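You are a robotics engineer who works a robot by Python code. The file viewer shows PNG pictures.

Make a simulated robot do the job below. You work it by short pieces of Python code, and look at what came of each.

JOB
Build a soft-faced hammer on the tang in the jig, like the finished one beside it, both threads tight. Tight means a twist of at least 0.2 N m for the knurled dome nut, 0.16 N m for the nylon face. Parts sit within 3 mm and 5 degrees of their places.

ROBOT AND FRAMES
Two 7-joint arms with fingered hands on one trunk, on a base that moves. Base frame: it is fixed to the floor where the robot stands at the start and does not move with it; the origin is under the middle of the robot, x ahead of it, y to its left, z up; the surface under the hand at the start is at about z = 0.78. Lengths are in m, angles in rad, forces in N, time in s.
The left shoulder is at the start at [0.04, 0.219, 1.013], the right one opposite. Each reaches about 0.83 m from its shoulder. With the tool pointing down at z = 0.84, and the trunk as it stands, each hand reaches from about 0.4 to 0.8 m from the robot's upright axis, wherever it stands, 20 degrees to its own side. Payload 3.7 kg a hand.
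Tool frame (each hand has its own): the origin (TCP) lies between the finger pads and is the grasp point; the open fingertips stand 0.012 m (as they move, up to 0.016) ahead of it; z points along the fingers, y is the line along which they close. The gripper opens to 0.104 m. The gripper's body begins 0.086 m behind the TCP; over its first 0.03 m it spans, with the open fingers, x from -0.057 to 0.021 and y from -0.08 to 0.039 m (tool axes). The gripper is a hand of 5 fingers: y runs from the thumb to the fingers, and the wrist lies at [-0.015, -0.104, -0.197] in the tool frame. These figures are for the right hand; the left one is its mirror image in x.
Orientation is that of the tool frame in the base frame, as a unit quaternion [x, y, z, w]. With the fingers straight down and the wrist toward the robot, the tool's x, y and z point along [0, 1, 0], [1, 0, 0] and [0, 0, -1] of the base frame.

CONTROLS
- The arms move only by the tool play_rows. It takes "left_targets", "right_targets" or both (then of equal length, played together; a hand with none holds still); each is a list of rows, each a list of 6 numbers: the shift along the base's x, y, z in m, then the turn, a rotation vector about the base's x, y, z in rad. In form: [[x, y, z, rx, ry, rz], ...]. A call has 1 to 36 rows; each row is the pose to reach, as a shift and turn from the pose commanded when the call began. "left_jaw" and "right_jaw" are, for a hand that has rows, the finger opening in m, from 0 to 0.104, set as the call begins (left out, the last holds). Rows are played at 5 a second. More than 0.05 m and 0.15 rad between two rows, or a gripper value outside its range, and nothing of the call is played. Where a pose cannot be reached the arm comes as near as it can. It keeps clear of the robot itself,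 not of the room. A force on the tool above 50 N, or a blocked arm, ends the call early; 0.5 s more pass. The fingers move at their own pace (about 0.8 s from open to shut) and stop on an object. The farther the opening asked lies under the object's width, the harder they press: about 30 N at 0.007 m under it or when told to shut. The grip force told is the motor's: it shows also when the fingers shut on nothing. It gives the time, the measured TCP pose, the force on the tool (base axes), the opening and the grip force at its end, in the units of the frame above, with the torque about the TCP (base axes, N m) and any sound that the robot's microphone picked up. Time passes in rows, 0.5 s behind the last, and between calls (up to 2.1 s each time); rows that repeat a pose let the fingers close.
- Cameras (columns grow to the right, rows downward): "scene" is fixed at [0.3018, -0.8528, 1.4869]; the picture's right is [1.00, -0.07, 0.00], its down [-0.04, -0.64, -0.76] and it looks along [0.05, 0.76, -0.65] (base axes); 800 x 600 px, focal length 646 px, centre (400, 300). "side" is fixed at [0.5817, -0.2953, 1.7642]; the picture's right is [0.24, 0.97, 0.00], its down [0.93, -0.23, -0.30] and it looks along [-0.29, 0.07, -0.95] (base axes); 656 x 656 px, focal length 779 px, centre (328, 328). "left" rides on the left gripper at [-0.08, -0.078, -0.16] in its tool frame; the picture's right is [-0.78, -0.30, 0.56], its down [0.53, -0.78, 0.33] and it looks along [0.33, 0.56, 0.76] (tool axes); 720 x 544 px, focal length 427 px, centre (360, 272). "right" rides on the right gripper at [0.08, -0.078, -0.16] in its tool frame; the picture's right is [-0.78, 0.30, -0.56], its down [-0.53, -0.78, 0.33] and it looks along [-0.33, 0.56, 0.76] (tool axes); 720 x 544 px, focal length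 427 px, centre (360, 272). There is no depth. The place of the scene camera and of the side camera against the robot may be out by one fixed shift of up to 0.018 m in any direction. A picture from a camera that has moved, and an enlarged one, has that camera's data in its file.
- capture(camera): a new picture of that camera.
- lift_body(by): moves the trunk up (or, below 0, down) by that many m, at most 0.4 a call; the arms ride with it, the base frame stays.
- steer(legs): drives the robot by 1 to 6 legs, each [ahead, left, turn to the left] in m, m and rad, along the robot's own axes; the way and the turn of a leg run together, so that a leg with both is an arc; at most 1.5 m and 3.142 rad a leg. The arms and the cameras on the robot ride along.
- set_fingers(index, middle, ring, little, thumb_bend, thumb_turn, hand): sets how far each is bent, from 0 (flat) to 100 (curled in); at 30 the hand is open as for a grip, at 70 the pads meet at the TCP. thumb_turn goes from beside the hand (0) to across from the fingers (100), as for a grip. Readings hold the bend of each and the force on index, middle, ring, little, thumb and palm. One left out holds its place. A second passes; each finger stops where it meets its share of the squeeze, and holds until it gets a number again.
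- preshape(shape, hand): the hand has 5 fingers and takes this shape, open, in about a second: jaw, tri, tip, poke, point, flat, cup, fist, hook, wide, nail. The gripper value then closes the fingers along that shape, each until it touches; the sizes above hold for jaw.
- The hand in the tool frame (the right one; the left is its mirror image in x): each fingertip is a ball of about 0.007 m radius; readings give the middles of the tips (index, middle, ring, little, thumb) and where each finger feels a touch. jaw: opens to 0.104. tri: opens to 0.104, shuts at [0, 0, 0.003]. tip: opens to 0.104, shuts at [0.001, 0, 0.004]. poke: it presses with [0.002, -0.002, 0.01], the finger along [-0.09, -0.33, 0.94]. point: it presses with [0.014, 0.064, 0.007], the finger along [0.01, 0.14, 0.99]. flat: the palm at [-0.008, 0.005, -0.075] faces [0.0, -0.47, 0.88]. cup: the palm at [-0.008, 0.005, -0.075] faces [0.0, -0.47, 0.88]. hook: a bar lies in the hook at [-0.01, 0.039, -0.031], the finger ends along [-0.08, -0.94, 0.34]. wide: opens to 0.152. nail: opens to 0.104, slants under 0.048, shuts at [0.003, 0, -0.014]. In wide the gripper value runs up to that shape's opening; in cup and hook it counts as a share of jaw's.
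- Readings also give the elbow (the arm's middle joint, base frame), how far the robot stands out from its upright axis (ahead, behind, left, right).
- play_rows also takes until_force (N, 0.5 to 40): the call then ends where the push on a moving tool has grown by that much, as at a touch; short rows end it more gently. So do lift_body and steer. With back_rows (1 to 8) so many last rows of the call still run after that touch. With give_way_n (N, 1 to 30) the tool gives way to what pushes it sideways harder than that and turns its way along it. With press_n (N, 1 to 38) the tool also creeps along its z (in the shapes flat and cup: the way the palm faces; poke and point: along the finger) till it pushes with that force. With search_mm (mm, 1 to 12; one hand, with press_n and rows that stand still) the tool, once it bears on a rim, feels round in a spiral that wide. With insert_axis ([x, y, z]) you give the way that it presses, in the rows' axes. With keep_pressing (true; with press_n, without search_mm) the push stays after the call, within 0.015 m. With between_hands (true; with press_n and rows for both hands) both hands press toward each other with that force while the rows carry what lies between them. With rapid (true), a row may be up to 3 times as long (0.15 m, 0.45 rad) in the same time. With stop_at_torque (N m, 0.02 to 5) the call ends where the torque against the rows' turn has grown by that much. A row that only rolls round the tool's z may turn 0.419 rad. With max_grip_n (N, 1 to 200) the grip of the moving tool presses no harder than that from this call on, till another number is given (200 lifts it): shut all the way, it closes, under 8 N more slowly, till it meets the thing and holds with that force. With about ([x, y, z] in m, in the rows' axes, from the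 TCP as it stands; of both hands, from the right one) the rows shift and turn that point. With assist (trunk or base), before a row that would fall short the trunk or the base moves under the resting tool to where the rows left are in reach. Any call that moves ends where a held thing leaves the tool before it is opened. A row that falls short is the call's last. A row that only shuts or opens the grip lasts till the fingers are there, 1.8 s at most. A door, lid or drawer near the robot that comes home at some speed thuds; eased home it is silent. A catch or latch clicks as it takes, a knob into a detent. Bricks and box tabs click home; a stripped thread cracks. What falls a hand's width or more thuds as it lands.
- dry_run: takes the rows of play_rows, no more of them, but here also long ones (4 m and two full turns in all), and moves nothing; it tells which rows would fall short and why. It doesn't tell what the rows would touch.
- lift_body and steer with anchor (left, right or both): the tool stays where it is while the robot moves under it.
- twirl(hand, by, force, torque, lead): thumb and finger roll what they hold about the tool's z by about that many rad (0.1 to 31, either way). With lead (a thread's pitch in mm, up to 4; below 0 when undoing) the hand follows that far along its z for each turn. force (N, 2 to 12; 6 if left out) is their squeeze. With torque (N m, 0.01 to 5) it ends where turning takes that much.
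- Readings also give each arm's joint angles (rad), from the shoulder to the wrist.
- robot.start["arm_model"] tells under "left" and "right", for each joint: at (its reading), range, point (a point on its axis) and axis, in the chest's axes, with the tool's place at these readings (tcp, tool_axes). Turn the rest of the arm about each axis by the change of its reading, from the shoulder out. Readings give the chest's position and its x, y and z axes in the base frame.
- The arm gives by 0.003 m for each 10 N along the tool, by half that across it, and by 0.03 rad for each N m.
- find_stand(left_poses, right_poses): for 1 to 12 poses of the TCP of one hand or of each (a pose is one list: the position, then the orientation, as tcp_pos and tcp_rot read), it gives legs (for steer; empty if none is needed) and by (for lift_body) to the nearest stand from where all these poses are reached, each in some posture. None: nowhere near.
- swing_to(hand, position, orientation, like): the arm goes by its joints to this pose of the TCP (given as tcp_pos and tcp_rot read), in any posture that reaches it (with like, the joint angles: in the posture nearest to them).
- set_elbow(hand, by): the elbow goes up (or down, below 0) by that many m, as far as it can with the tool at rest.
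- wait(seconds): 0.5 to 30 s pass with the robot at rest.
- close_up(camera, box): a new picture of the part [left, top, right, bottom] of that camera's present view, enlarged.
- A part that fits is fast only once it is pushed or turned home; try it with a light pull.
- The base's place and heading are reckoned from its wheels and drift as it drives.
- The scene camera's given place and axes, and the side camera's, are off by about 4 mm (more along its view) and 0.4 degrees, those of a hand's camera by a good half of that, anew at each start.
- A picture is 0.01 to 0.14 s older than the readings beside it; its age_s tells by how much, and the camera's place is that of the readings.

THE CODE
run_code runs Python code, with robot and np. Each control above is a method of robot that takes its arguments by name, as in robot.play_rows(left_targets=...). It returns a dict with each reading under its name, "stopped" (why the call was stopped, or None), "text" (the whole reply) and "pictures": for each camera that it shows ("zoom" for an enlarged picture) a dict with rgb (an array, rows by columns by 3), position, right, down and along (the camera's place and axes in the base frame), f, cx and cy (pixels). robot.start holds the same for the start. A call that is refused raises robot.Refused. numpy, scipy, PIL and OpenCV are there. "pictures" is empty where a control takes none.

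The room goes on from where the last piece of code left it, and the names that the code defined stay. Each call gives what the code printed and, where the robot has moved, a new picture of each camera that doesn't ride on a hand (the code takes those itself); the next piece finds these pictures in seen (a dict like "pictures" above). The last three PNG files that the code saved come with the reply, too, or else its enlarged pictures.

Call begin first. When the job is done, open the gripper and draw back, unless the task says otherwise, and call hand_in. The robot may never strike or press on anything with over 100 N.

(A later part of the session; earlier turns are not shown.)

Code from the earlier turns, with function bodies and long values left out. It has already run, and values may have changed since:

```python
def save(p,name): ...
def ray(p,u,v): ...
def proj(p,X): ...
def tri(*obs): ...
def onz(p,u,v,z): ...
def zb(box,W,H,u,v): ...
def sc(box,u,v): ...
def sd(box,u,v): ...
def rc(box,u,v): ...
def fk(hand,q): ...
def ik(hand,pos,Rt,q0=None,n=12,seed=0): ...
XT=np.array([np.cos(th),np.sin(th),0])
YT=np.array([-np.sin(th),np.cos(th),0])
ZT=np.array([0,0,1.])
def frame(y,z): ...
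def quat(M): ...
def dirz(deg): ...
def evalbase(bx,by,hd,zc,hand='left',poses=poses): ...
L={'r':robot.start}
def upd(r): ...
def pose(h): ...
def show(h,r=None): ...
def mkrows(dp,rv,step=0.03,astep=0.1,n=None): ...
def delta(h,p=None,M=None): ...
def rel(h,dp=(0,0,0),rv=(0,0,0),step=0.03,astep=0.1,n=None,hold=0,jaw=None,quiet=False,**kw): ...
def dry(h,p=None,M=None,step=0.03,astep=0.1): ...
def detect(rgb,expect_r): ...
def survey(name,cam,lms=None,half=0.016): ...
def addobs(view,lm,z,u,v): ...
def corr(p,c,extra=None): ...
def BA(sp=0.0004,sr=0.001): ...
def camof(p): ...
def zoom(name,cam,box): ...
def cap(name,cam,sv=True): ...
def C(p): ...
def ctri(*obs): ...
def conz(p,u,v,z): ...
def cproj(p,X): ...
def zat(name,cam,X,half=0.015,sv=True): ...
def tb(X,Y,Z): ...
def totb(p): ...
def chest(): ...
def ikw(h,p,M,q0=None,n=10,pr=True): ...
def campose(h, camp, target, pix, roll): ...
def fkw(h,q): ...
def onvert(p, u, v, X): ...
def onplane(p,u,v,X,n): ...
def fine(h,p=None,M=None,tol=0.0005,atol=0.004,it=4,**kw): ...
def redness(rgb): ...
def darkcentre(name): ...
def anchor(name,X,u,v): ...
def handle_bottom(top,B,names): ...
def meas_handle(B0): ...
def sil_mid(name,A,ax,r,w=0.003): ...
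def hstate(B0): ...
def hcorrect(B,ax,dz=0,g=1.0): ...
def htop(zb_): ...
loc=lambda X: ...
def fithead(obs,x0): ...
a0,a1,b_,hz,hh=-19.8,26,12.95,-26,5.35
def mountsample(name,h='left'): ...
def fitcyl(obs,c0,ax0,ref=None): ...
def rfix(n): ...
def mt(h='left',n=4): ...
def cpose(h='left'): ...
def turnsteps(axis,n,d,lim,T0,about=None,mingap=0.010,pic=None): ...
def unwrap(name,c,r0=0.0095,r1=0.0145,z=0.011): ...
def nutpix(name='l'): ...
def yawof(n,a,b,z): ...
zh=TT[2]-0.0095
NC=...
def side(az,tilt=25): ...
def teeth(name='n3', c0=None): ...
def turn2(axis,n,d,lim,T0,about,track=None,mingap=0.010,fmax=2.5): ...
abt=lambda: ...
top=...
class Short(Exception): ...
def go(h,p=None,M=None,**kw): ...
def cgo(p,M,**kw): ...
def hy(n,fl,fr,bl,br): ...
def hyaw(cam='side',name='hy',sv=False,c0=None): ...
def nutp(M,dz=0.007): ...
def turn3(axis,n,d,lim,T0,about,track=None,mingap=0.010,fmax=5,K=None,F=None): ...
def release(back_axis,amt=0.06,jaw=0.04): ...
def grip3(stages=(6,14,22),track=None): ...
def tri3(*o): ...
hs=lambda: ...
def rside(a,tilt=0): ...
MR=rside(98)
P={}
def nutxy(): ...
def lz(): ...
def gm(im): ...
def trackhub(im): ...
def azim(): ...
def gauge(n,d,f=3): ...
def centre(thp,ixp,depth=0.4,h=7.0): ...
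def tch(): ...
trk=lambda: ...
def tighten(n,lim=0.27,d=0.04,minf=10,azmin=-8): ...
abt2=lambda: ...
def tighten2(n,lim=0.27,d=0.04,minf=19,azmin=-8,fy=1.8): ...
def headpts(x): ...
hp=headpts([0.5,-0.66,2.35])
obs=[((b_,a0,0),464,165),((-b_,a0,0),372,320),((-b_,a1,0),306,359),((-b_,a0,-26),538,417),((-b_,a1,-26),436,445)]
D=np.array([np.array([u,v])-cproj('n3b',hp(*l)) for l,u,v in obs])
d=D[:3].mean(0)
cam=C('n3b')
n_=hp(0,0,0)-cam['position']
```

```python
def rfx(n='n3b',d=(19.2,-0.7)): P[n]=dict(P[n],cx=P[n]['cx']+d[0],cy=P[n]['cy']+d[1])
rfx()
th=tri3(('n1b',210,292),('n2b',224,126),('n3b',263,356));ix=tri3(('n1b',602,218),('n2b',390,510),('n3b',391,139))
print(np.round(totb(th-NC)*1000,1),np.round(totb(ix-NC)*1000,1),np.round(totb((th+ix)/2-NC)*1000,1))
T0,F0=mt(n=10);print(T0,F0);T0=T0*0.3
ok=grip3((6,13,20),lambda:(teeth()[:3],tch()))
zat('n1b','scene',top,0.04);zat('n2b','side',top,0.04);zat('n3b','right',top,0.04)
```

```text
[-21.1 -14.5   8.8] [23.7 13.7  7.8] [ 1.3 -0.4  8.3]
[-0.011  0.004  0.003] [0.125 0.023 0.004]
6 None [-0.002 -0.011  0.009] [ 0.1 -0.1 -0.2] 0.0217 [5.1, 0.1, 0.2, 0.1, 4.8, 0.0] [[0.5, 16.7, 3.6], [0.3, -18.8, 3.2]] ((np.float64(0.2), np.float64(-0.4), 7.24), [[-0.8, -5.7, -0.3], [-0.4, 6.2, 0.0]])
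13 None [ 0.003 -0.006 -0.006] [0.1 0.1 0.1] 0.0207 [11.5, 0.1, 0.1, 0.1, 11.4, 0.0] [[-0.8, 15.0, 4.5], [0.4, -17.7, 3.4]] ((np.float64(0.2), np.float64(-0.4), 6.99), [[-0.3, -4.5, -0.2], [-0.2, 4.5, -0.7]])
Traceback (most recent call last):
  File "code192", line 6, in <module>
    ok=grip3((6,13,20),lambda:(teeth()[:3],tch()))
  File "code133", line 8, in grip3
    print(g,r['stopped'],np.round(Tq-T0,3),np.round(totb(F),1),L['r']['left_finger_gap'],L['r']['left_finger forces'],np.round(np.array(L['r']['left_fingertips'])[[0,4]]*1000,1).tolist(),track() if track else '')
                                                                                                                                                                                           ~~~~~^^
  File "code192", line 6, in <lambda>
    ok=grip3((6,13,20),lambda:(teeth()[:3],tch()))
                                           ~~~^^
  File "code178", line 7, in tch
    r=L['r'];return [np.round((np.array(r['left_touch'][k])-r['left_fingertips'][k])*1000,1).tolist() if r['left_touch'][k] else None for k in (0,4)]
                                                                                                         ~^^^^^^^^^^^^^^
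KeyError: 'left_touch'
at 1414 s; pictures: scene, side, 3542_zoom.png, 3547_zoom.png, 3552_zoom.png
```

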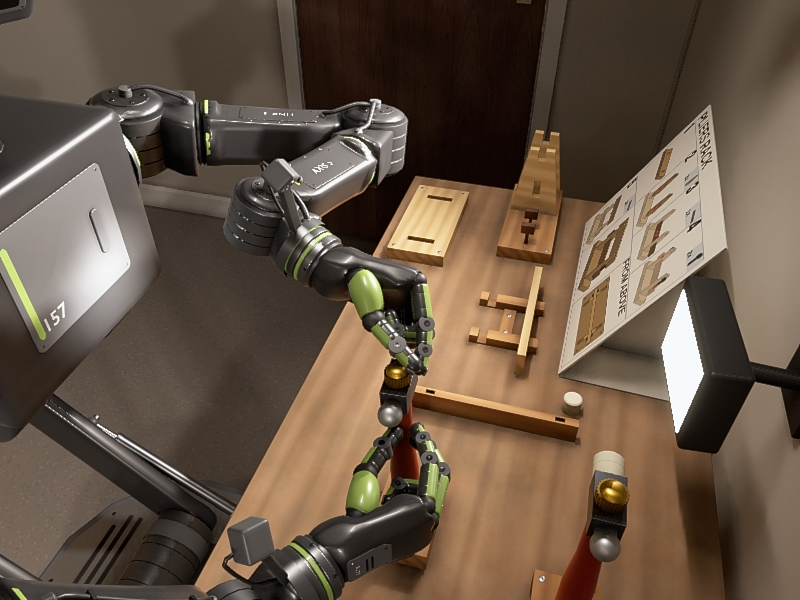

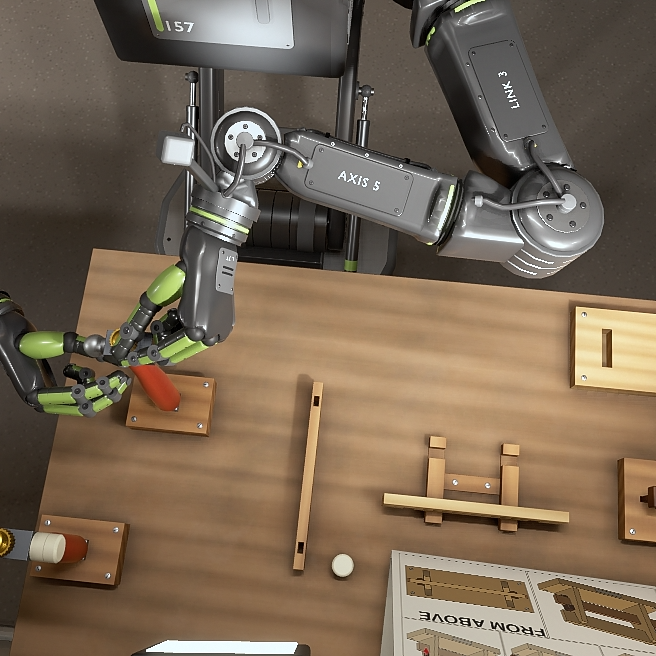

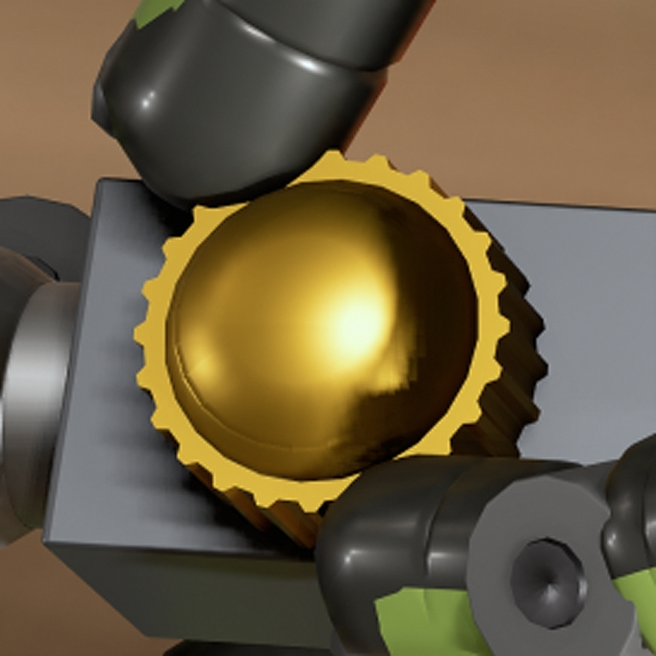

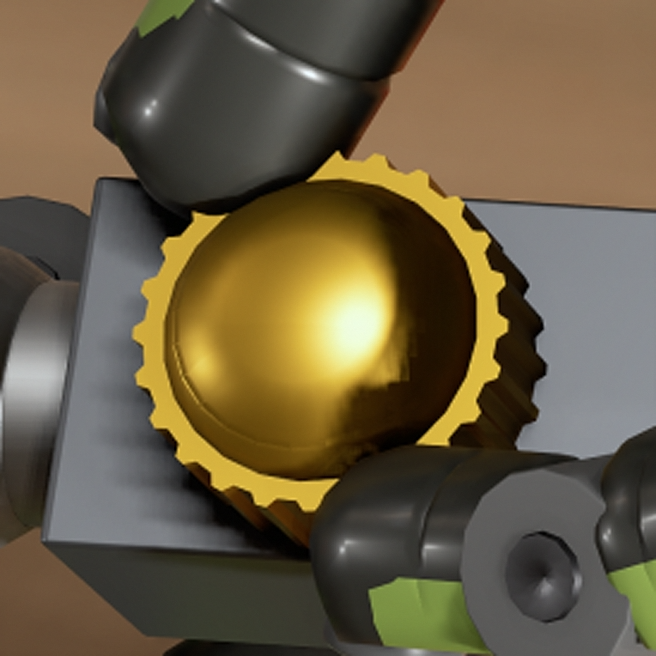

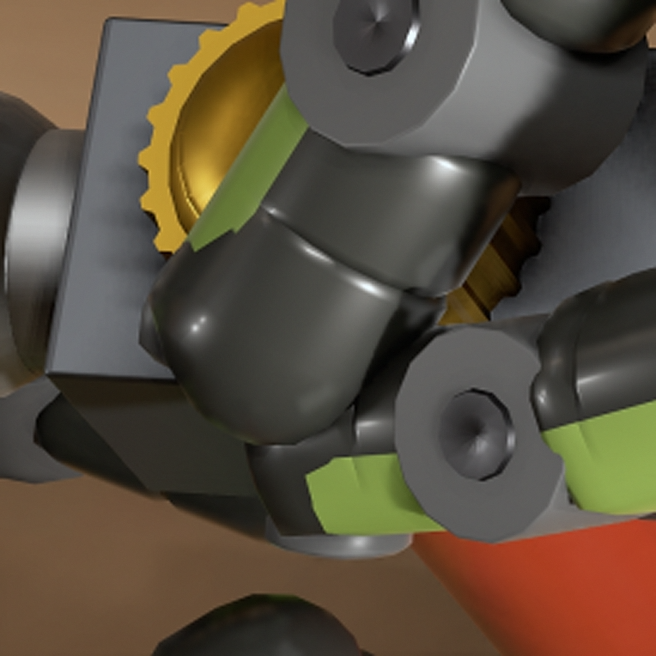

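```python
def tch():
    r=L['r']
    if 'left_touch' not in r: return None
    return [np.round((np.array(r['left_touch'][k])-r['left_fingertips'][k])*1000,1).tolist() if r['left_touch'][k] else None for k in (0,4)]
show('left')
rel('left',[0,0,0.001],hold=3,n=2,jaw=0.0,max_grip_n=3,quiet=True)
for i in range(4):
    r=rel('left',tb(0.003,0.001,0.004),n=3,hold=1,quiet=True);print(r['stopped'],np.round(totb(np.array(r['left_contact_force'])),1),r['left_finger forces'],r['right_finger forces'],[r[k] for k in r if 'sound' in k or 'heard' in k])
rel('left',tb(0,0.015,0.01),n=3,hold=1,quiet=True)
rel('left',hold=4,n=1,jaw=0.038,quiet=True)
print(teeth(),hyaw('side'),hyaw('scene'))
zat('n1b','scene',top,0.04);zat('n2b','side',top,0.04)
```

```text
left t 1414.0 stop: None | pos [ 0.3427 -0.4319  1.0414] rot [0.524, 0.66, -0.335, 0.422] F [0.1, 0.0, 1.5] Tq [0.01, 0.02, -0.01] gap 0.0001 grip 15.9 ff [0.0, 0.0, 0.0, 0.1, 0.1, 0.0] q [1.44, 0.497, -1.391, 2.248, 0.34, -1.494, 2.669] elb [0.3224, -0.0102, 1.0653]
None [ 0.3  0.4 -0.4] [0.0, 0.0, 0.0, 0.0, 0.0, 0.0] [0.0, 0.0, 0.0, 0.1, 0.0, 0.1] []
None [0.3 0.1 0.3] [0.0, 0.1, 0.0, 0.0, 0.0, 0.0] [0.0, 0.1, 0.0, 0.0, 0.0, 0.0] []
None [0.4 0.3 0.7] [0.0, 0.1, 0.0, 0.0, 0.0, 0.0] [0.0, 0.0, 0.1, 0.1, 0.0, 0.0] []
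None [ 0.2  0.6 -0.1] [0.0, 0.0, 0.1, 0.0, 0.0, 0.1] [0.0, 0.0, 0.0, 0.0, 0.0, 0.0] []
(np.float64(0.6), np.float64(0.2), 7.25, np.float64(0.212)) ([0.62, -0.12, 2.46], 19.5) ([0.69, -0.44, 2.5], 17.8)
at 1422 s; pictures: scene, side, n1b.png, n2b.png
```

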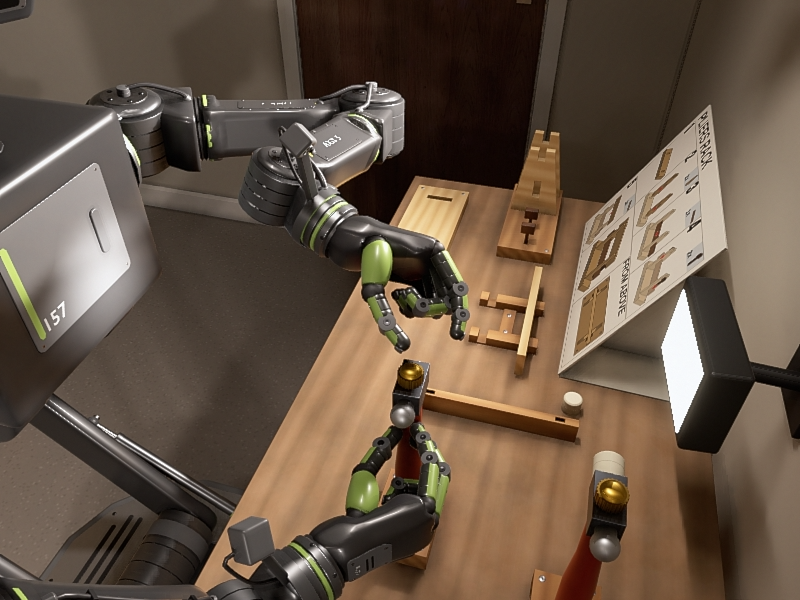

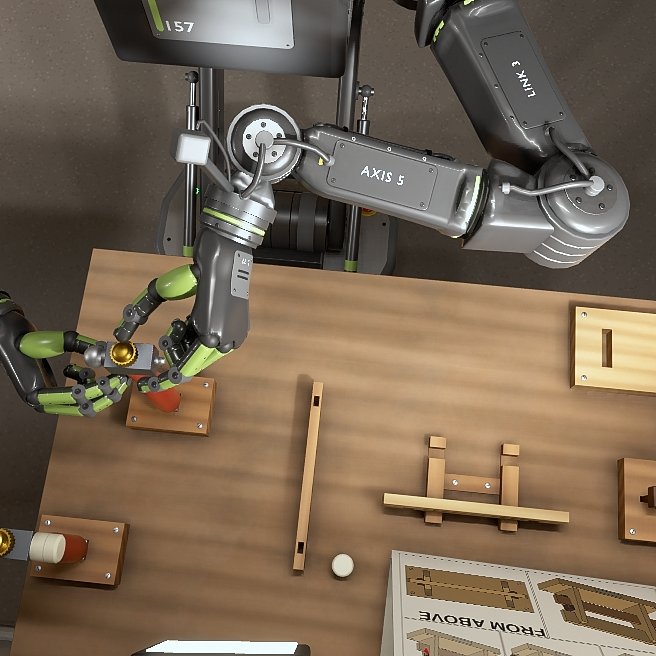

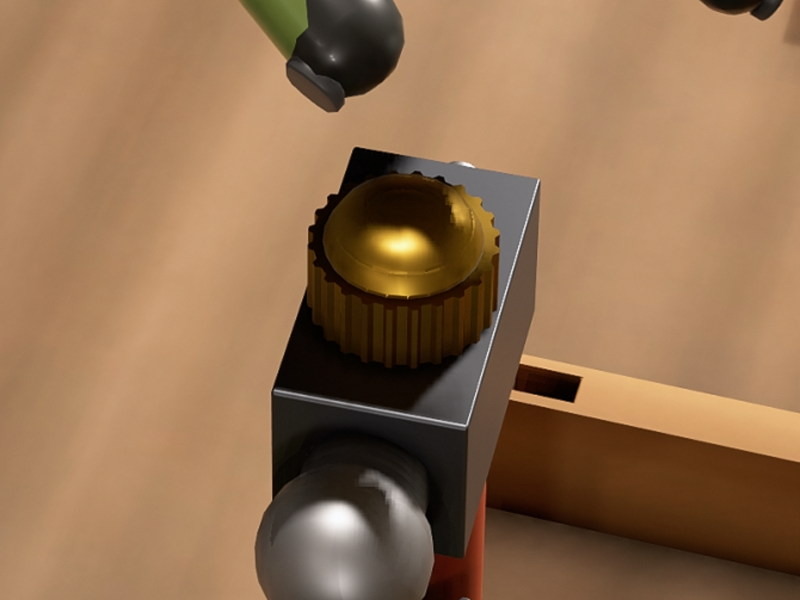

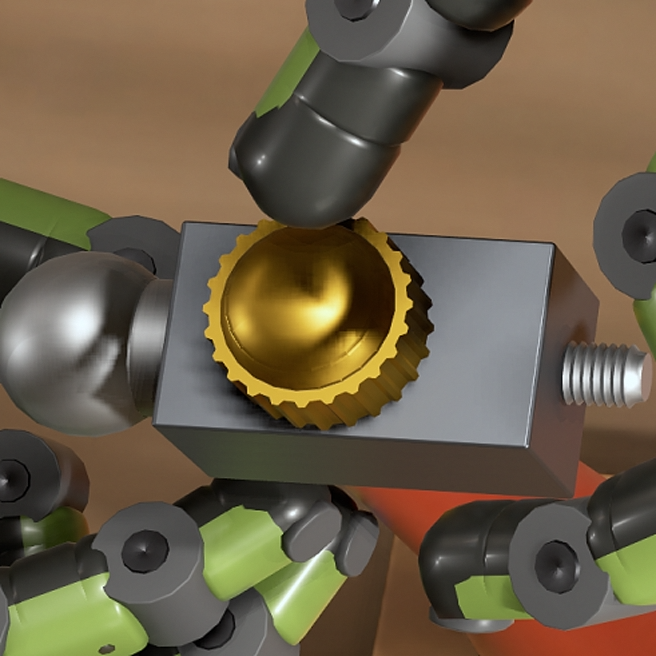

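```python
M=side(11)
cgo(nutp(M)-M[:,2]*0.025+[0,0,0.006],M,step=0.01,astep=0.06)
cgo(nutp(M)+[0,0,0.001],M,step=0.005,until_force=3)
print(azim(),teeth(),L['r']['chest position'])
zat('n1b','scene',top,0.04);zat('n2b','side',top,0.04);zat('n3b','right',top,0.04)
```

```text
left t 1424.4 stop: None | pos [ 0.3478 -0.4085  1.0525] rot [0.639, 0.548, -0.411, 0.35] F [-0.2, -0.3, 0.6] Tq [0.03, 0.01, -0.01] gap 0.0387 grip 0.1 ff [0.1, 0.0, 0.1, 0.0, 0.0, 0.1] q [1.442, 0.787, -1.333, 2.196, 0.648, -0.862, 2.3] elb [0.3003, 0.077, 1.071]
  cerr [0.2 1.  0.6] [ 0.0067 -0.0041  0.0003]
left t 1426.0 stop: None | pos [ 0.3443 -0.4316  1.0359] rot [0.642, 0.547, -0.406, 0.35] F [-0.6, -0.6, 0.8] Tq [0.02, 0.0, 0.01] gap 0.0387 grip 0.0 ff [0.0, 0.1, 0.0, 0.1, 0.0, 0.0] q [1.4, 0.707, -1.344, 2.161, 0.567, -0.894, 2.32] elb [0.3051, 0.0557, 1.0615]
  cerr [-2.1 -0.9 -0.1] [-0.0043  0.0041 -0.0006]
11.195429798903005 (np.float64(0.6), np.float64(0.2), 7.21, np.float64(0.292)) [-0.1028, -0.2355, 1.0977]
at 1426 s; pictures: scene, side, n1b.png, n2b.png, n3b.png
```

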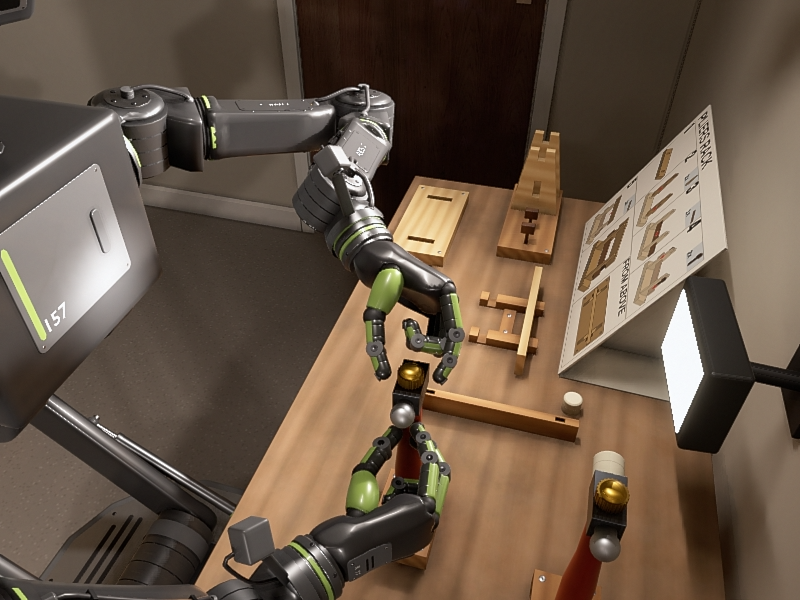

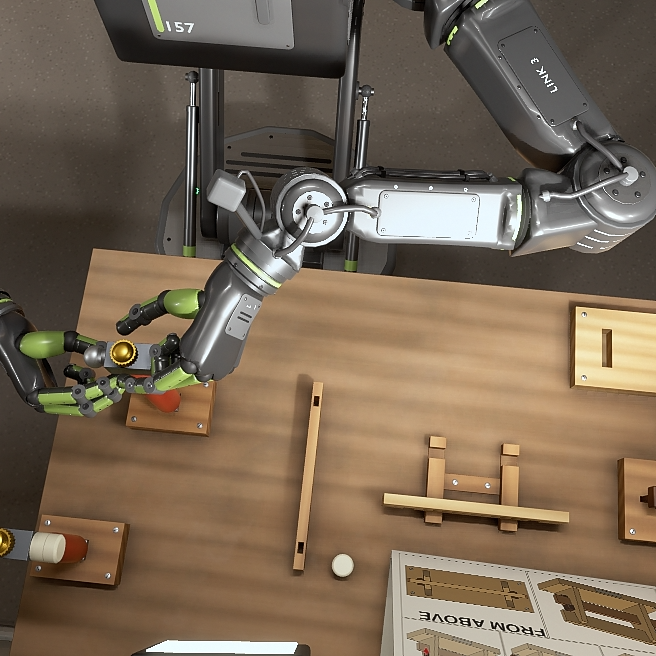

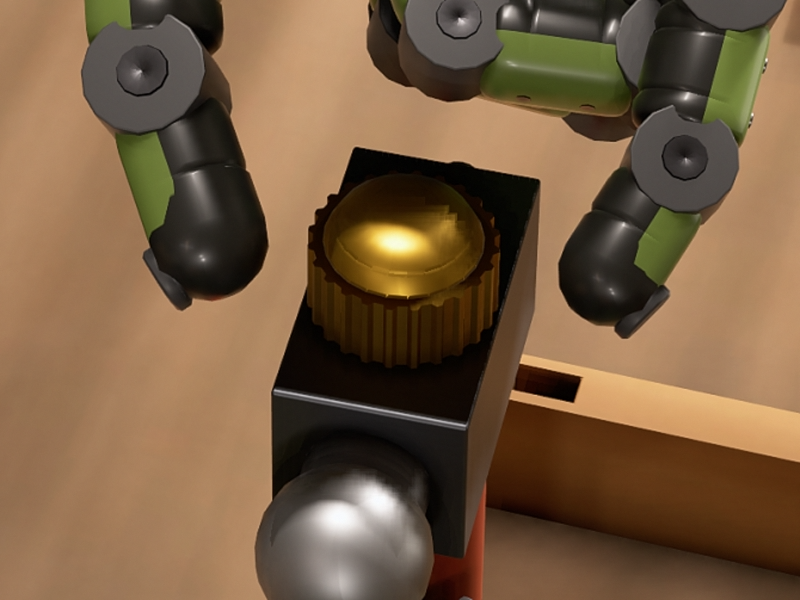

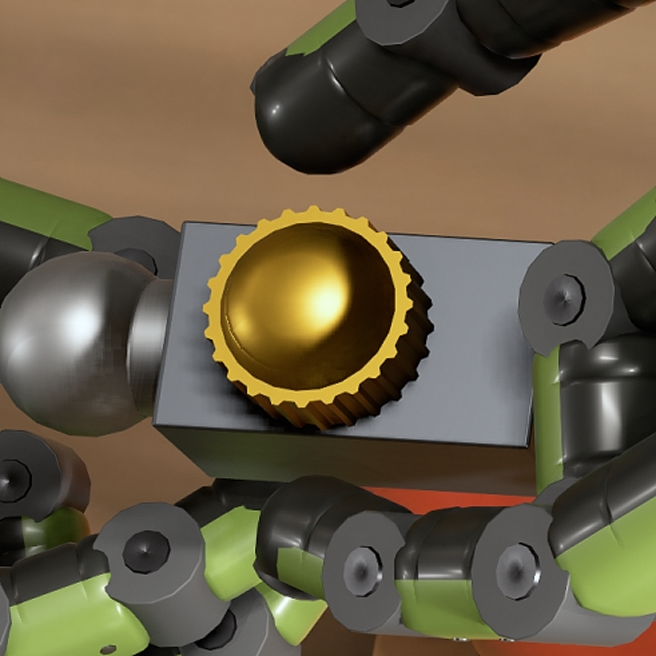

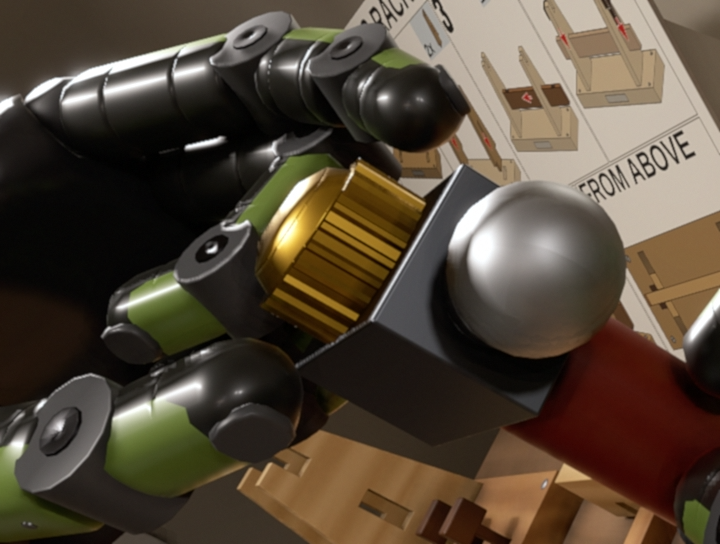

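```python
def centre3(thp,ixp,depth=0.3,h=6.6,mv=True):
    rfx()
    th=tri3(('n1b',*thp[:2]),('n2b',*thp[2:4]),('n3b',*thp[4:]));ix=tri3(('n1b',*ixp[:2]),('n2b',*ixp[2:4]),('n3b',*ixp[4:]));m_=totb((th+ix)/2-NC)*1000
    c=teeth();a=np.radians(azim());tg=np.array([c[0]+0.9*np.cos(a)+depth*np.sin(a),c[1]+0.9*np.sin(a)-depth*np.cos(a),h])
    print(np.round(totb(th-NC)*1000,1),np.round(totb(ix-NC)*1000,1),np.round(m_,1),'move',np.round(tg-m_,1));assert np.abs(tg-m_).max()<5
    if mv and np.abs(tg-m_).max()>0.35: rel('left',tb(*(tg-m_))/1000,n=3,hold=1,until_force=2,quiet=True)
def tighten3(n,lim=0.27,d=0.04,minf=12,azmin=-10,ns=4):
    c0=teeth();F=totb(np.array(L['r']['left_mean force']))
    for i in range(n):
        if azim()-np.degrees(d)<azmin-0.5: print('end of stroke');break
        dp=np.clip(np.array([0,0,F[2]*0.00012]),-0.0005,0.0005)
        r=rel('left',tb(*dp),-ZT*d,n=2,hold=1,quiet=True,about=list(map(float,abt2())));Tq,Fw=mt(n=ns);F=totb(Fw);r2=L['r'];ft=np.array(r2['left_fingertips'])
        t=((Tq-T0)-np.cross(abt2(),Fw))[2];c=teeth();y=hyaw('scene')[0][2]
        print('az %.1f'%azim(),r['stopped'],'twist %.3f'%t,'F',np.round(F,1),r2['left_finger forces'][0],r2['left_finger forces'][4],np.round(ft[[0,4]]*1000,1).tolist(),[float(x) for x in c[:3]],y,tch(),r2['chest position'][2])
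        if r['stopped'] or t>lim or abs(c[1]-c0[1])>1.7 or abs(c[0]-c0[0])>2.5 or min(r2['left_finger forces'][0],r2['left_finger forces'][4])<minf or np.linalg.norm(F)>4 or min(ft[0,0],ft[4,0])<-0.003: print('halt');break
centre3((209,242,316,113,248,393),(611,272,314,534,414,106))
T0,F0=mt(n=10);print(T0,F0);T0=T0*0.3
ok=grip3((6,11,16),lambda:(teeth()[:3],tch()))
if ok and min(L['r']['left_finger forces'][0],L['r']['left_finger forces'][4])>13: tighten3(10,lim=0.21)
zat('n1b','scene',top,0.04);zat('n2b','side',top,0.04);zat('n3b','right',top,0.04)
```

```text
[-24.4  -4.3   7. ] [27.3  5.1  7.9] [1.4 0.4 7.4] move [ 0.1 -0.3 -0.8]
[ 0.013 -0.005  0.004] [-0.055  0.031 -0.114]
6 None [-0.004 -0.004 -0.001] [-0.4 -0.1  0. ] 0.0198 [5.2, 0.1, 0.1, 0.0, 5.4, 0.1] [[-0.3, 16.4, 3.7], [-0.2, -18.7, 2.6]] ((np.float64(1.4), np.float64(0.2), 7.42), [[0.9, -5.3, -0.9], [0.3, 5.6, 0.9]])
11 None [0.001 0.007 0.014] [-0.4 -0.1  0.2] 0.0198 [10.7, 0.0, 0.0, 0.1, 11.2, 0.0] [[0.9, 14.8, 3.9], [0.2, -18.0, 2.5]] ((np.float64(1.4), np.float64(0.2), 7.8), [[-0.7, -3.8, -2.2], [0.8, 5.7, 0.8]])
16 None [-0.014 -0.018 -0.021] [-0.2  0.1  0. ] 0.0182 [15.3, 0.1, 0.0, 0.1, 15.3, 0.0] [[-1.1, 15.8, 3.6], [-1.2, -17.9, 3.2]] ((np.float64(2.2), np.float64(0.0), 8.47), [[0.0, -4.1, 0.3], [0.9, 5.4, 0.6]])
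az 8.9 None twist 0.007 F [-0.1  0.3  0. ] 15.1 15.1 [[-1.1, 15.8, 3.6], [-1.2, -17.9, 3.2]] [1.4, -0.2, 7.04] 1.81 [[0.8, -4.1, 1.2], [-0.4, 4.8, -0.4]] 1.0972
az 6.6 None twist 0.055 F [-0.1  0.3 -0. ] 14.7 15.0 [[-1.1, 15.8, 3.6], [-1.2, -17.9, 3.2]] [1.4, -0.6, 6.16] 0.86 [[0.0, -4.2, 0.6], [0.3, 5.4, -0.2]] 1.0973
az 4.3 None twist 0.053 F [-0.3  0.5 -0.1] 14.4 14.6 [[-0.9, 14.1, 3.4], [0.2, -18.1, 3.0]] [1.4, -0.4, 4.79] -0.12 [[1.0, -2.6, 0.5], [-0.3, 5.1, -0.7]] 1.0972
az 2.0 None twist 0.074 F [ 0.1  0.6 -0.4] 14.6 14.6 [[-0.9, 14.1, 3.4], [0.2, -18.1, 3.0]] [0.6, -1.0, 3.98] -0.61 [[0.7, -3.1, 0.7], [-1.0, 5.0, -0.2]] 1.0972
az 0.0 None twist 0.101 F [-0.6  0.2 -0.4] 14.2 14.7 [[-0.9, 14.1, 3.4], [0.2, -18.1, 3.0]] [1.8, -0.8, 3.62] -0.85 [[1.2, -2.3, 0.4], [-0.4, 5.1, 0.3]] 1.0972
az -2.5 None twist 0.091 F [-0.6  0.4 -0.4] 14.5 14.8 [[-0.9, 14.1, 3.4], [0.2, -18.1, 3.0]] [1.8, -0.8, 2.63] -1.67 [[0.8, -3.2, 0.6], [-0.1, 5.0, -0.2]] 1.0972
az -4.7 None twist 0.108 F [-0.5  0.5 -0.1] 14.8 15.2 [[-0.9, 14.1, 3.4], [0.4, -18.3, 2.5]] [1.2, -0.6, 1.33] -2.2 [[0.3, -3.0, 0.9], [-0.5, 5.1, 0.6]] 1.1018
az -6.7 None twist 0.121 F [-0.5  0.3 -0. ] 15.0 15.4 [[-0.9, 14.1, 3.4], [0.4, -18.3, 2.5]] [1.2, -0.8, 0.49] -2.93 [[0.7, -2.6, 0.0], [-0.3, 4.5, 0.9]] 1.1018
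az -8.9 None twist 0.171 F [-0.4  0.4 -0. ] 15.3 15.8 [[-0.9, 14.1, 3.4], [0.4, -18.3, 2.5]] [0.6, -1.0, 14.57] -3.16 [[-0.1, -3.7, 0.6], [-0.2, 4.9, 0.5]] 1.1018
end of stroke
at 1470 s; pictures: scene, side, n1b.png, n2b.png, n3b.png
```

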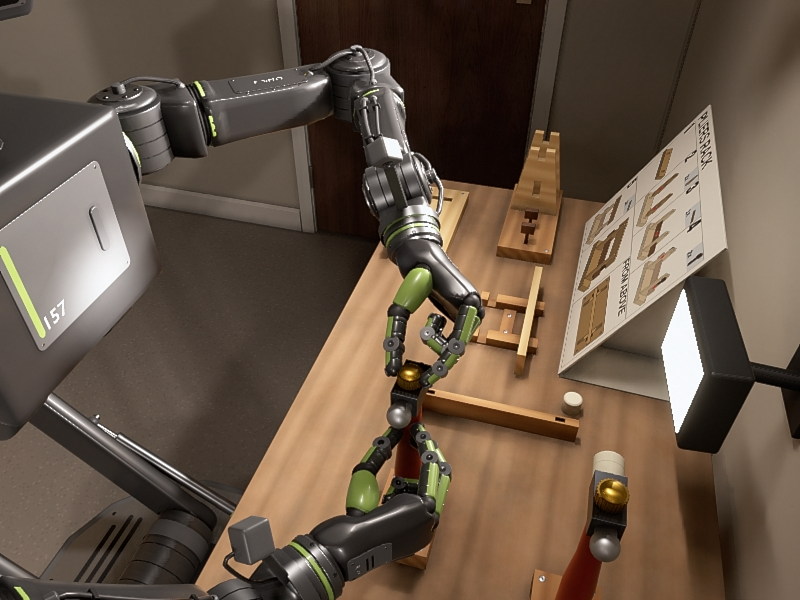

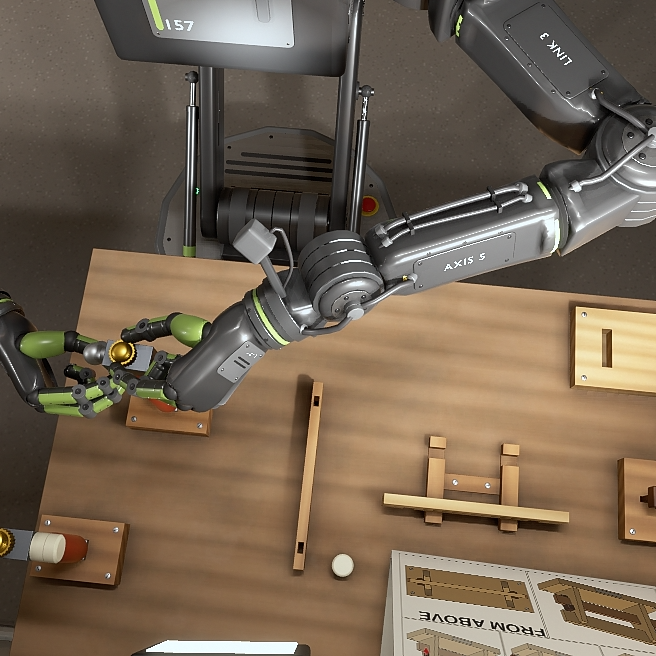

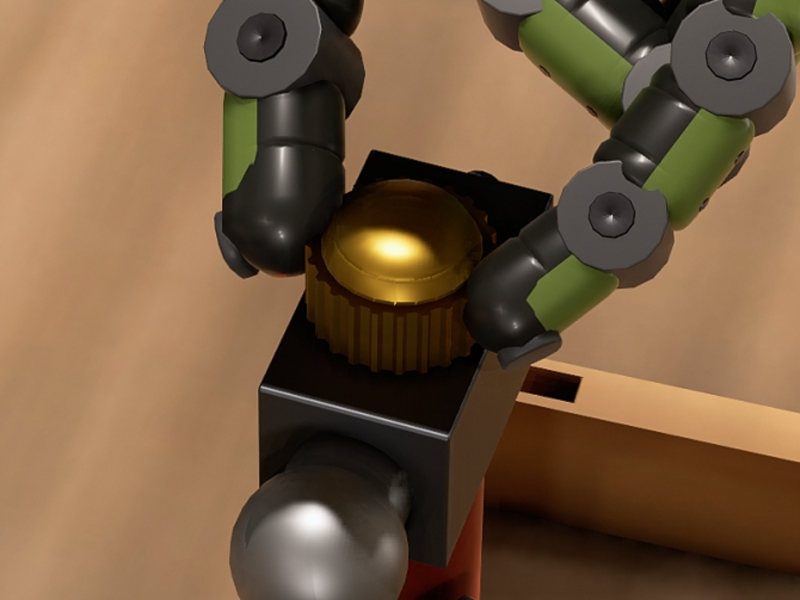

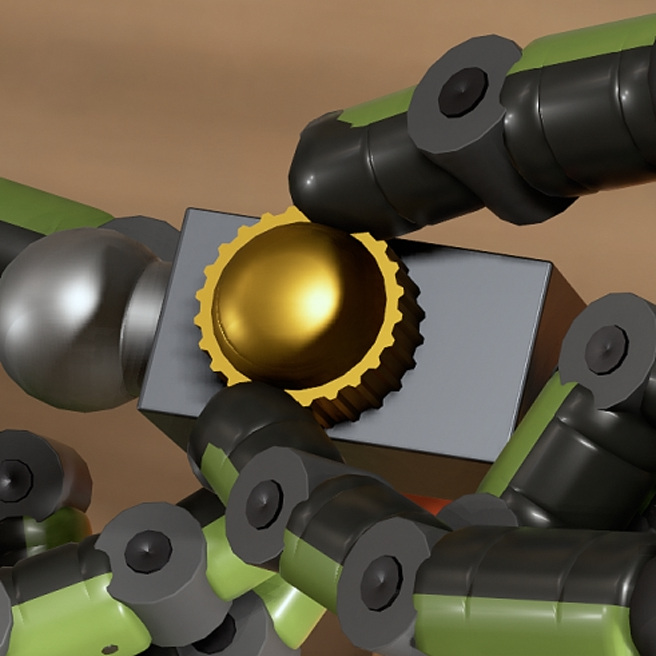

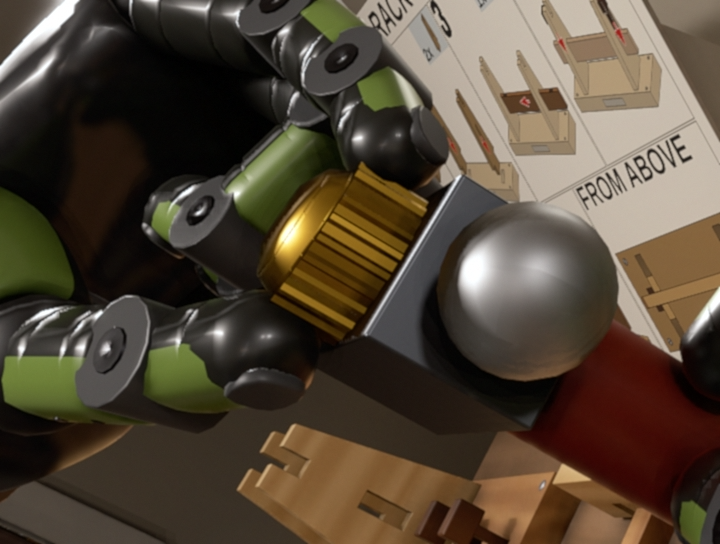

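```python
print(L['r']['left_joint angles'])
rel('left',hold=6,n=1,jaw=0.0,max_grip_n=18,quiet=True);print(mt(n=4),L['r']['left_finger forces'],L['r']['left_fingertips'][0],L['r']['left_fingertips'][4],teeth())
tighten3(3,lim=0.26,azmin=-17,ns=4)
print(L['r']['left_joint angles'])
zat('n1b','scene',top,0.04);zat('n2b','side',top,0.04);zat('n3b','right',top,0.04)
```

```text
[1.611, 0.763, -1.599, 1.932, 1.253, -0.354, 1.653]
(array([0.0125, 0.0225, 0.155 ]), array([0.0925, 0.5375, 0.015 ])) [16.9, 0.1, 0.1, 0.0, 17.0, 0.0] [0.0004, 0.0142, 0.0042] [-0.0006, -0.0185, 0.0031] (np.float64(0.2), np.float64(-0.6), 14.38, np.float64(0.214))
az -11.6 None twist 0.160 F [0.1 0.4 0.1] 17.1 17.3 [[0.4, 14.2, 4.2], [-0.6, -18.5, 3.1]] [0.4, -0.2, 13.53] -3.34 [[-1.1, -4.8, 0.1], [1.2, 4.1, -0.6]] 1.0954
az -13.6 None twist 0.190 F [-0.1  0.4  0.8] 17.4 17.3 [[0.4, 14.2, 4.2], [-0.7, -18.2, 2.7]] [0.2, -0.2, 12.24] -3.5 [[-1.1, -4.0, -0.6], [0.5, 3.9, -0.3]] 1.0954
az -15.9 None twist 0.205 F [0.  0.4 0.1] 18.6 18.7 [[-0.7, 15.3, 3.9], [-0.7, -18.2, 2.7]] [0.2, -0.4, 11.04] -3.69 [[-0.6, -3.3, 0.8], [0.4, 4.1, -0.5]] 1.0954
[1.607, 0.745, -1.576, 1.833, 1.799, -0.365, 1.075]
at 1482 s; pictures: scene, side, n1b.png, n2b.png, n3b.png
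```

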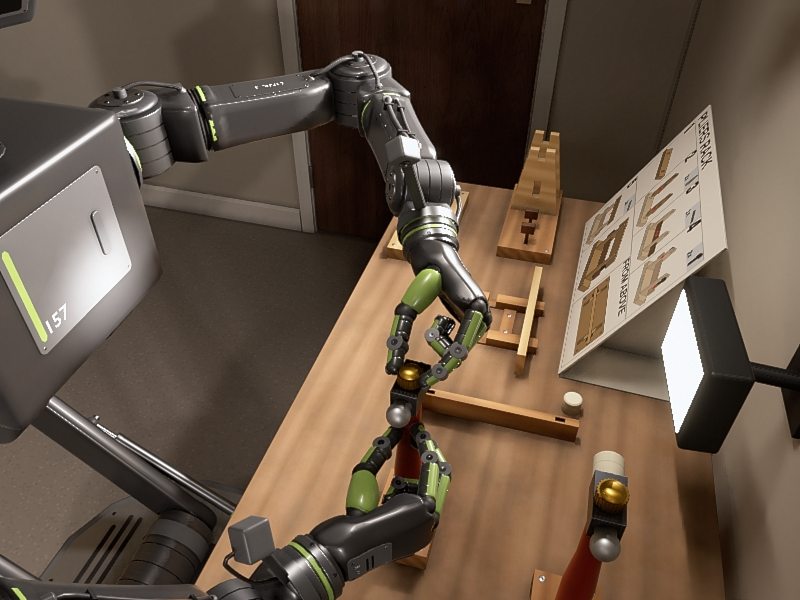

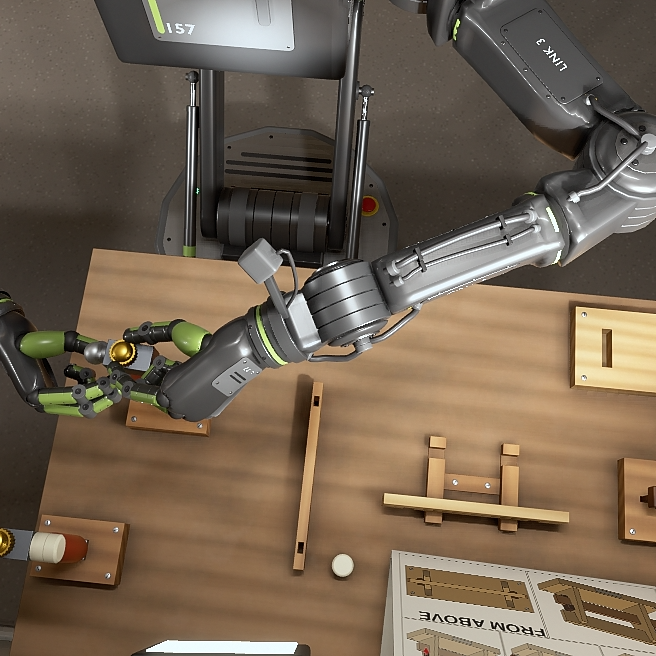

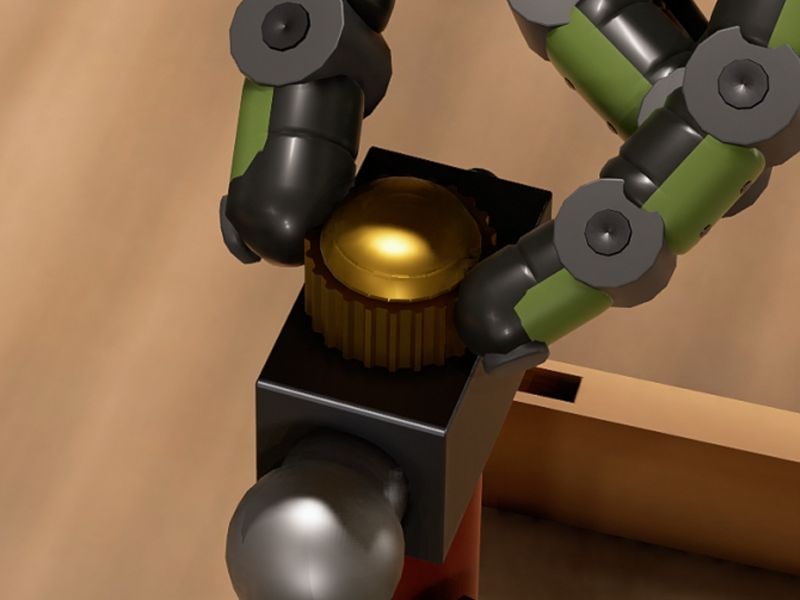

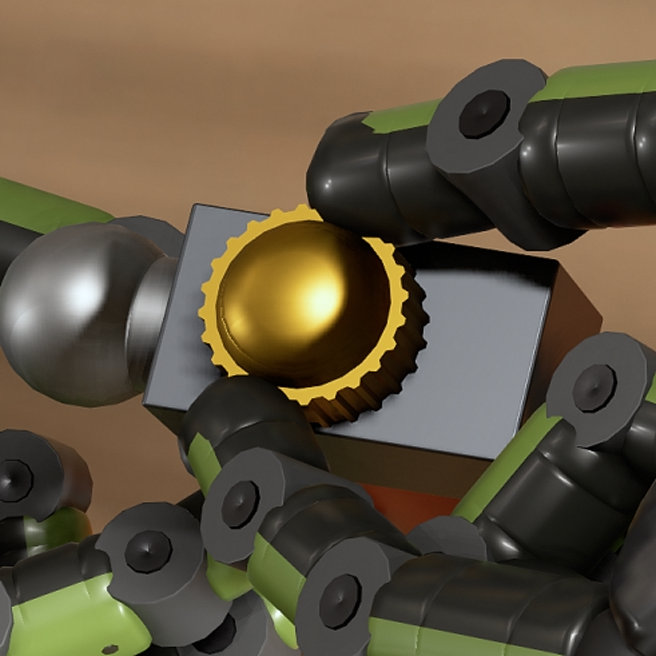

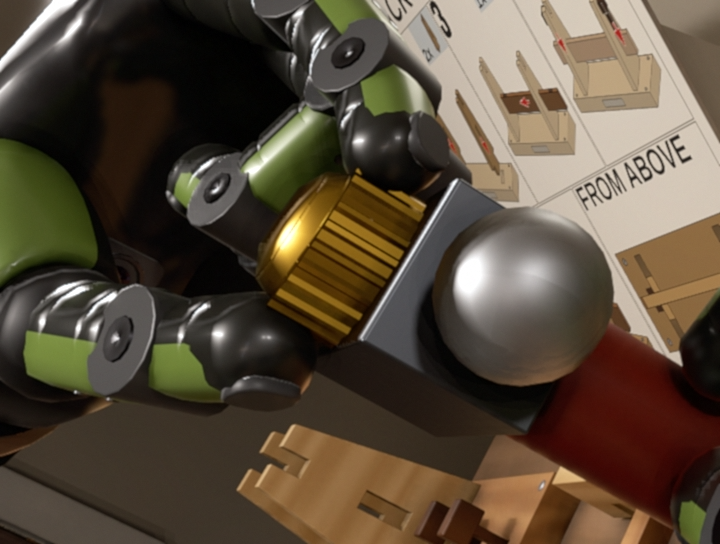

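```python
rfx();th=tri3(('n1b',285,212),('n2b',368,175),('n3b',262,345));ix=tri3(('n1b',505,305),('n2b',243,432),('n3b',385,148))
print(np.round(totb(th-NC)*1000,1),np.round(totb(ix-NC)*1000,1))
release(ZT,0.10,jaw=0.037)
print(teeth(),hyaw('side'),hyaw('scene'))
rel('left',[0,0,0.001],ZT*np.radians(11-azim()),astep=0.05,hold=1,about=list(map(float,abt())))
print(azim(),teeth(),L['r']['chest position'])
zat('n1b','scene',top,0.04);zat('n2b','side',top,0.04);zat('n3b','right',top,0.04)
```

```text
[-16.7   3.4   7.9] [15.6 -5.2  8.8]
left t 1486.4 stop: None | pos [ 0.3452 -0.4333  1.0368] rot [0.736, 0.417, -0.464, 0.265] F [-0.1, -0.5, -0.7] Tq [-0.02, 0.0, 0.0] gap 0.0365 grip 0.0 ff [0.1, 0.0, 0.1, 0.1, 0.0, 0.1] q [1.744, 0.75, -1.758, 1.909, 1.398, -0.251, 1.573] elb [0.3034, 0.0677, 1.1369]
(np.float64(0.2), np.float64(0.0), 12.12, np.float64(0.288)) ([0.13, -0.11, -2.57], 17.8) ([0.3, -0.45, -2.81], 18.1)
left t 1489.0 stop: None | pos [ 0.3441 -0.4324  1.0384] rot [0.644, 0.548, -0.405, 0.348] F [0.0, -0.1, -0.1] Tq [0.0, 0.0, -0.01] gap 0.0365 grip 0.0 ff [0.0, 0.0, 0.0, 0.1, 0.0, 0.0] q [1.477, 0.716, -1.435, 2.157, 0.548, -0.859, 2.389] elb [0.3062, 0.0551, 1.0795]
11.06663777582805 (np.float64(0.2), np.float64(0.0), 12.13, np.float64(0.288)) [-0.1028, -0.2358, 1.1]
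at 1489 s; pictures: scene, side, n1b.png, n2b.png, n3b.png
```

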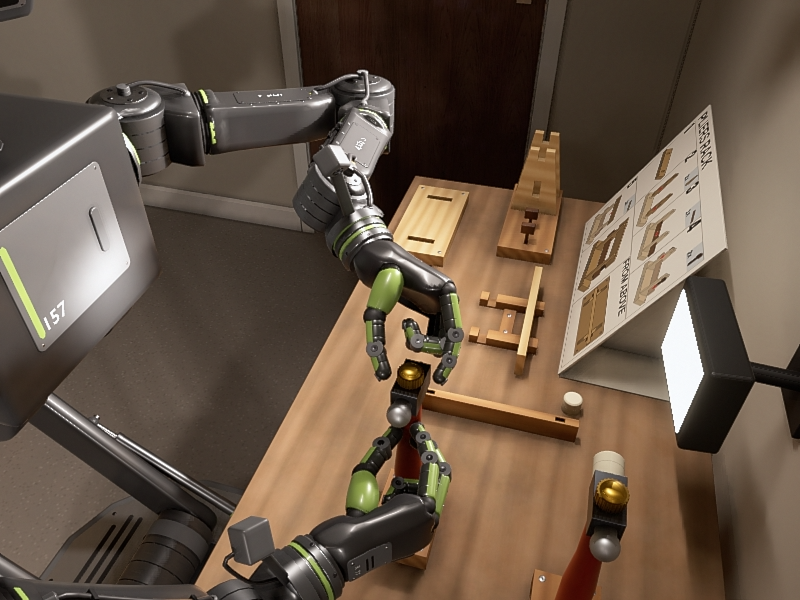

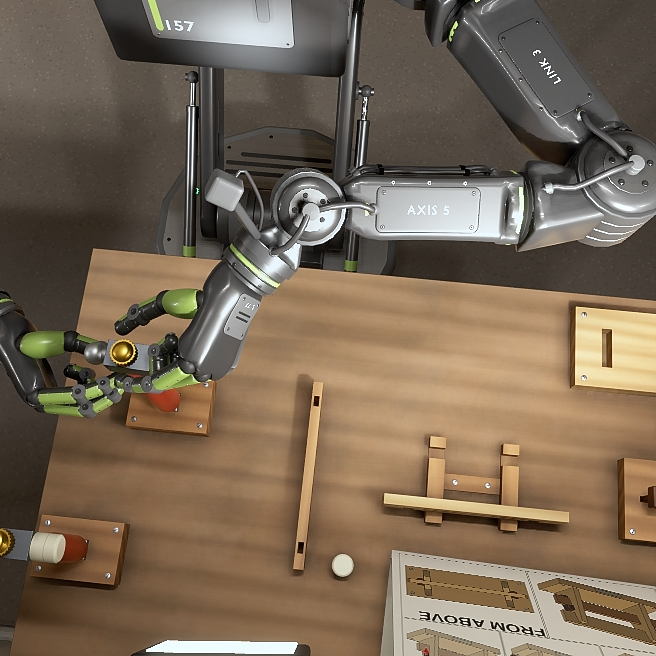

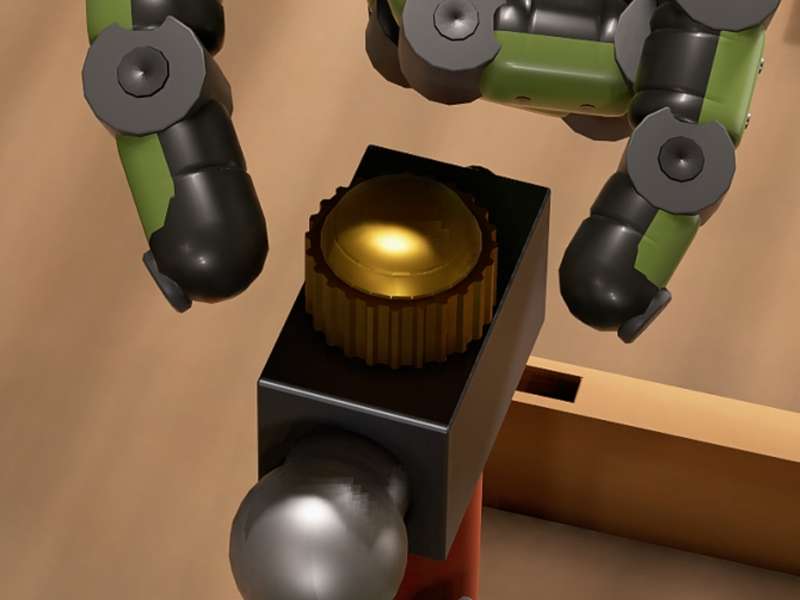

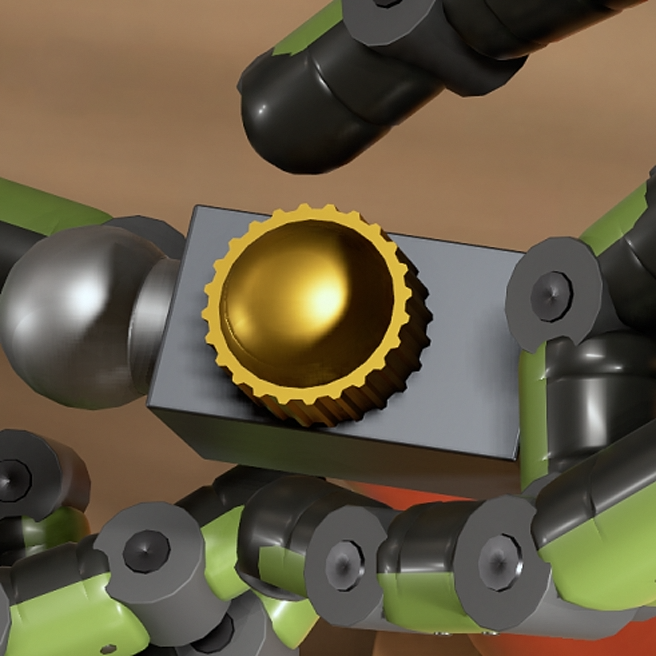

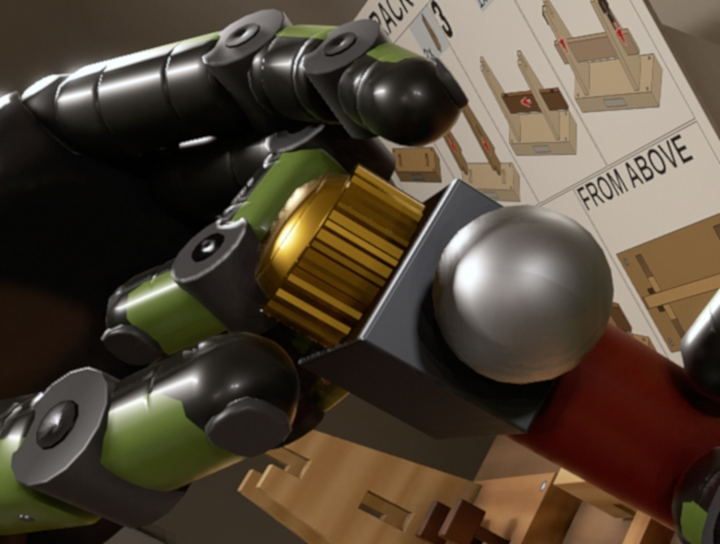

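```python
rel('left',[0,0,0],ZT*np.radians(3.5-azim()),astep=0.05,hold=1,about=list(map(float,abt())))
print(azim(),teeth(),L['r']['chest position'])
zat('n1b','scene',top,0.04);zat('n2b','side',top,0.04);zat('n3b','right',top,0.04)
```

```text
left t 1490.1 stop: None | pos [ 0.3449 -0.4332  1.0379] rot [0.679, 0.505, -0.426, 0.321] F [-0.5, -0.4, 1.1] Tq [0.01, 0.0, 0.01] gap 0.0365 grip 0.0 ff [0.0, 0.0, 0.1, 0.0, 0.1, 0.1] q [1.517, 0.75, -1.477, 2.086, 0.703, -0.653, 2.222] elb [0.3017, 0.0678, 1.0891]
3.6384834020814782 (np.float64(0.2), np.float64(0.0), 12.13, np.float64(0.288)) [-0.1027, -0.2357, 1.1]
at 1490 s; pictures: scene, side, n1b.png, n2b.png, n3b.png
```

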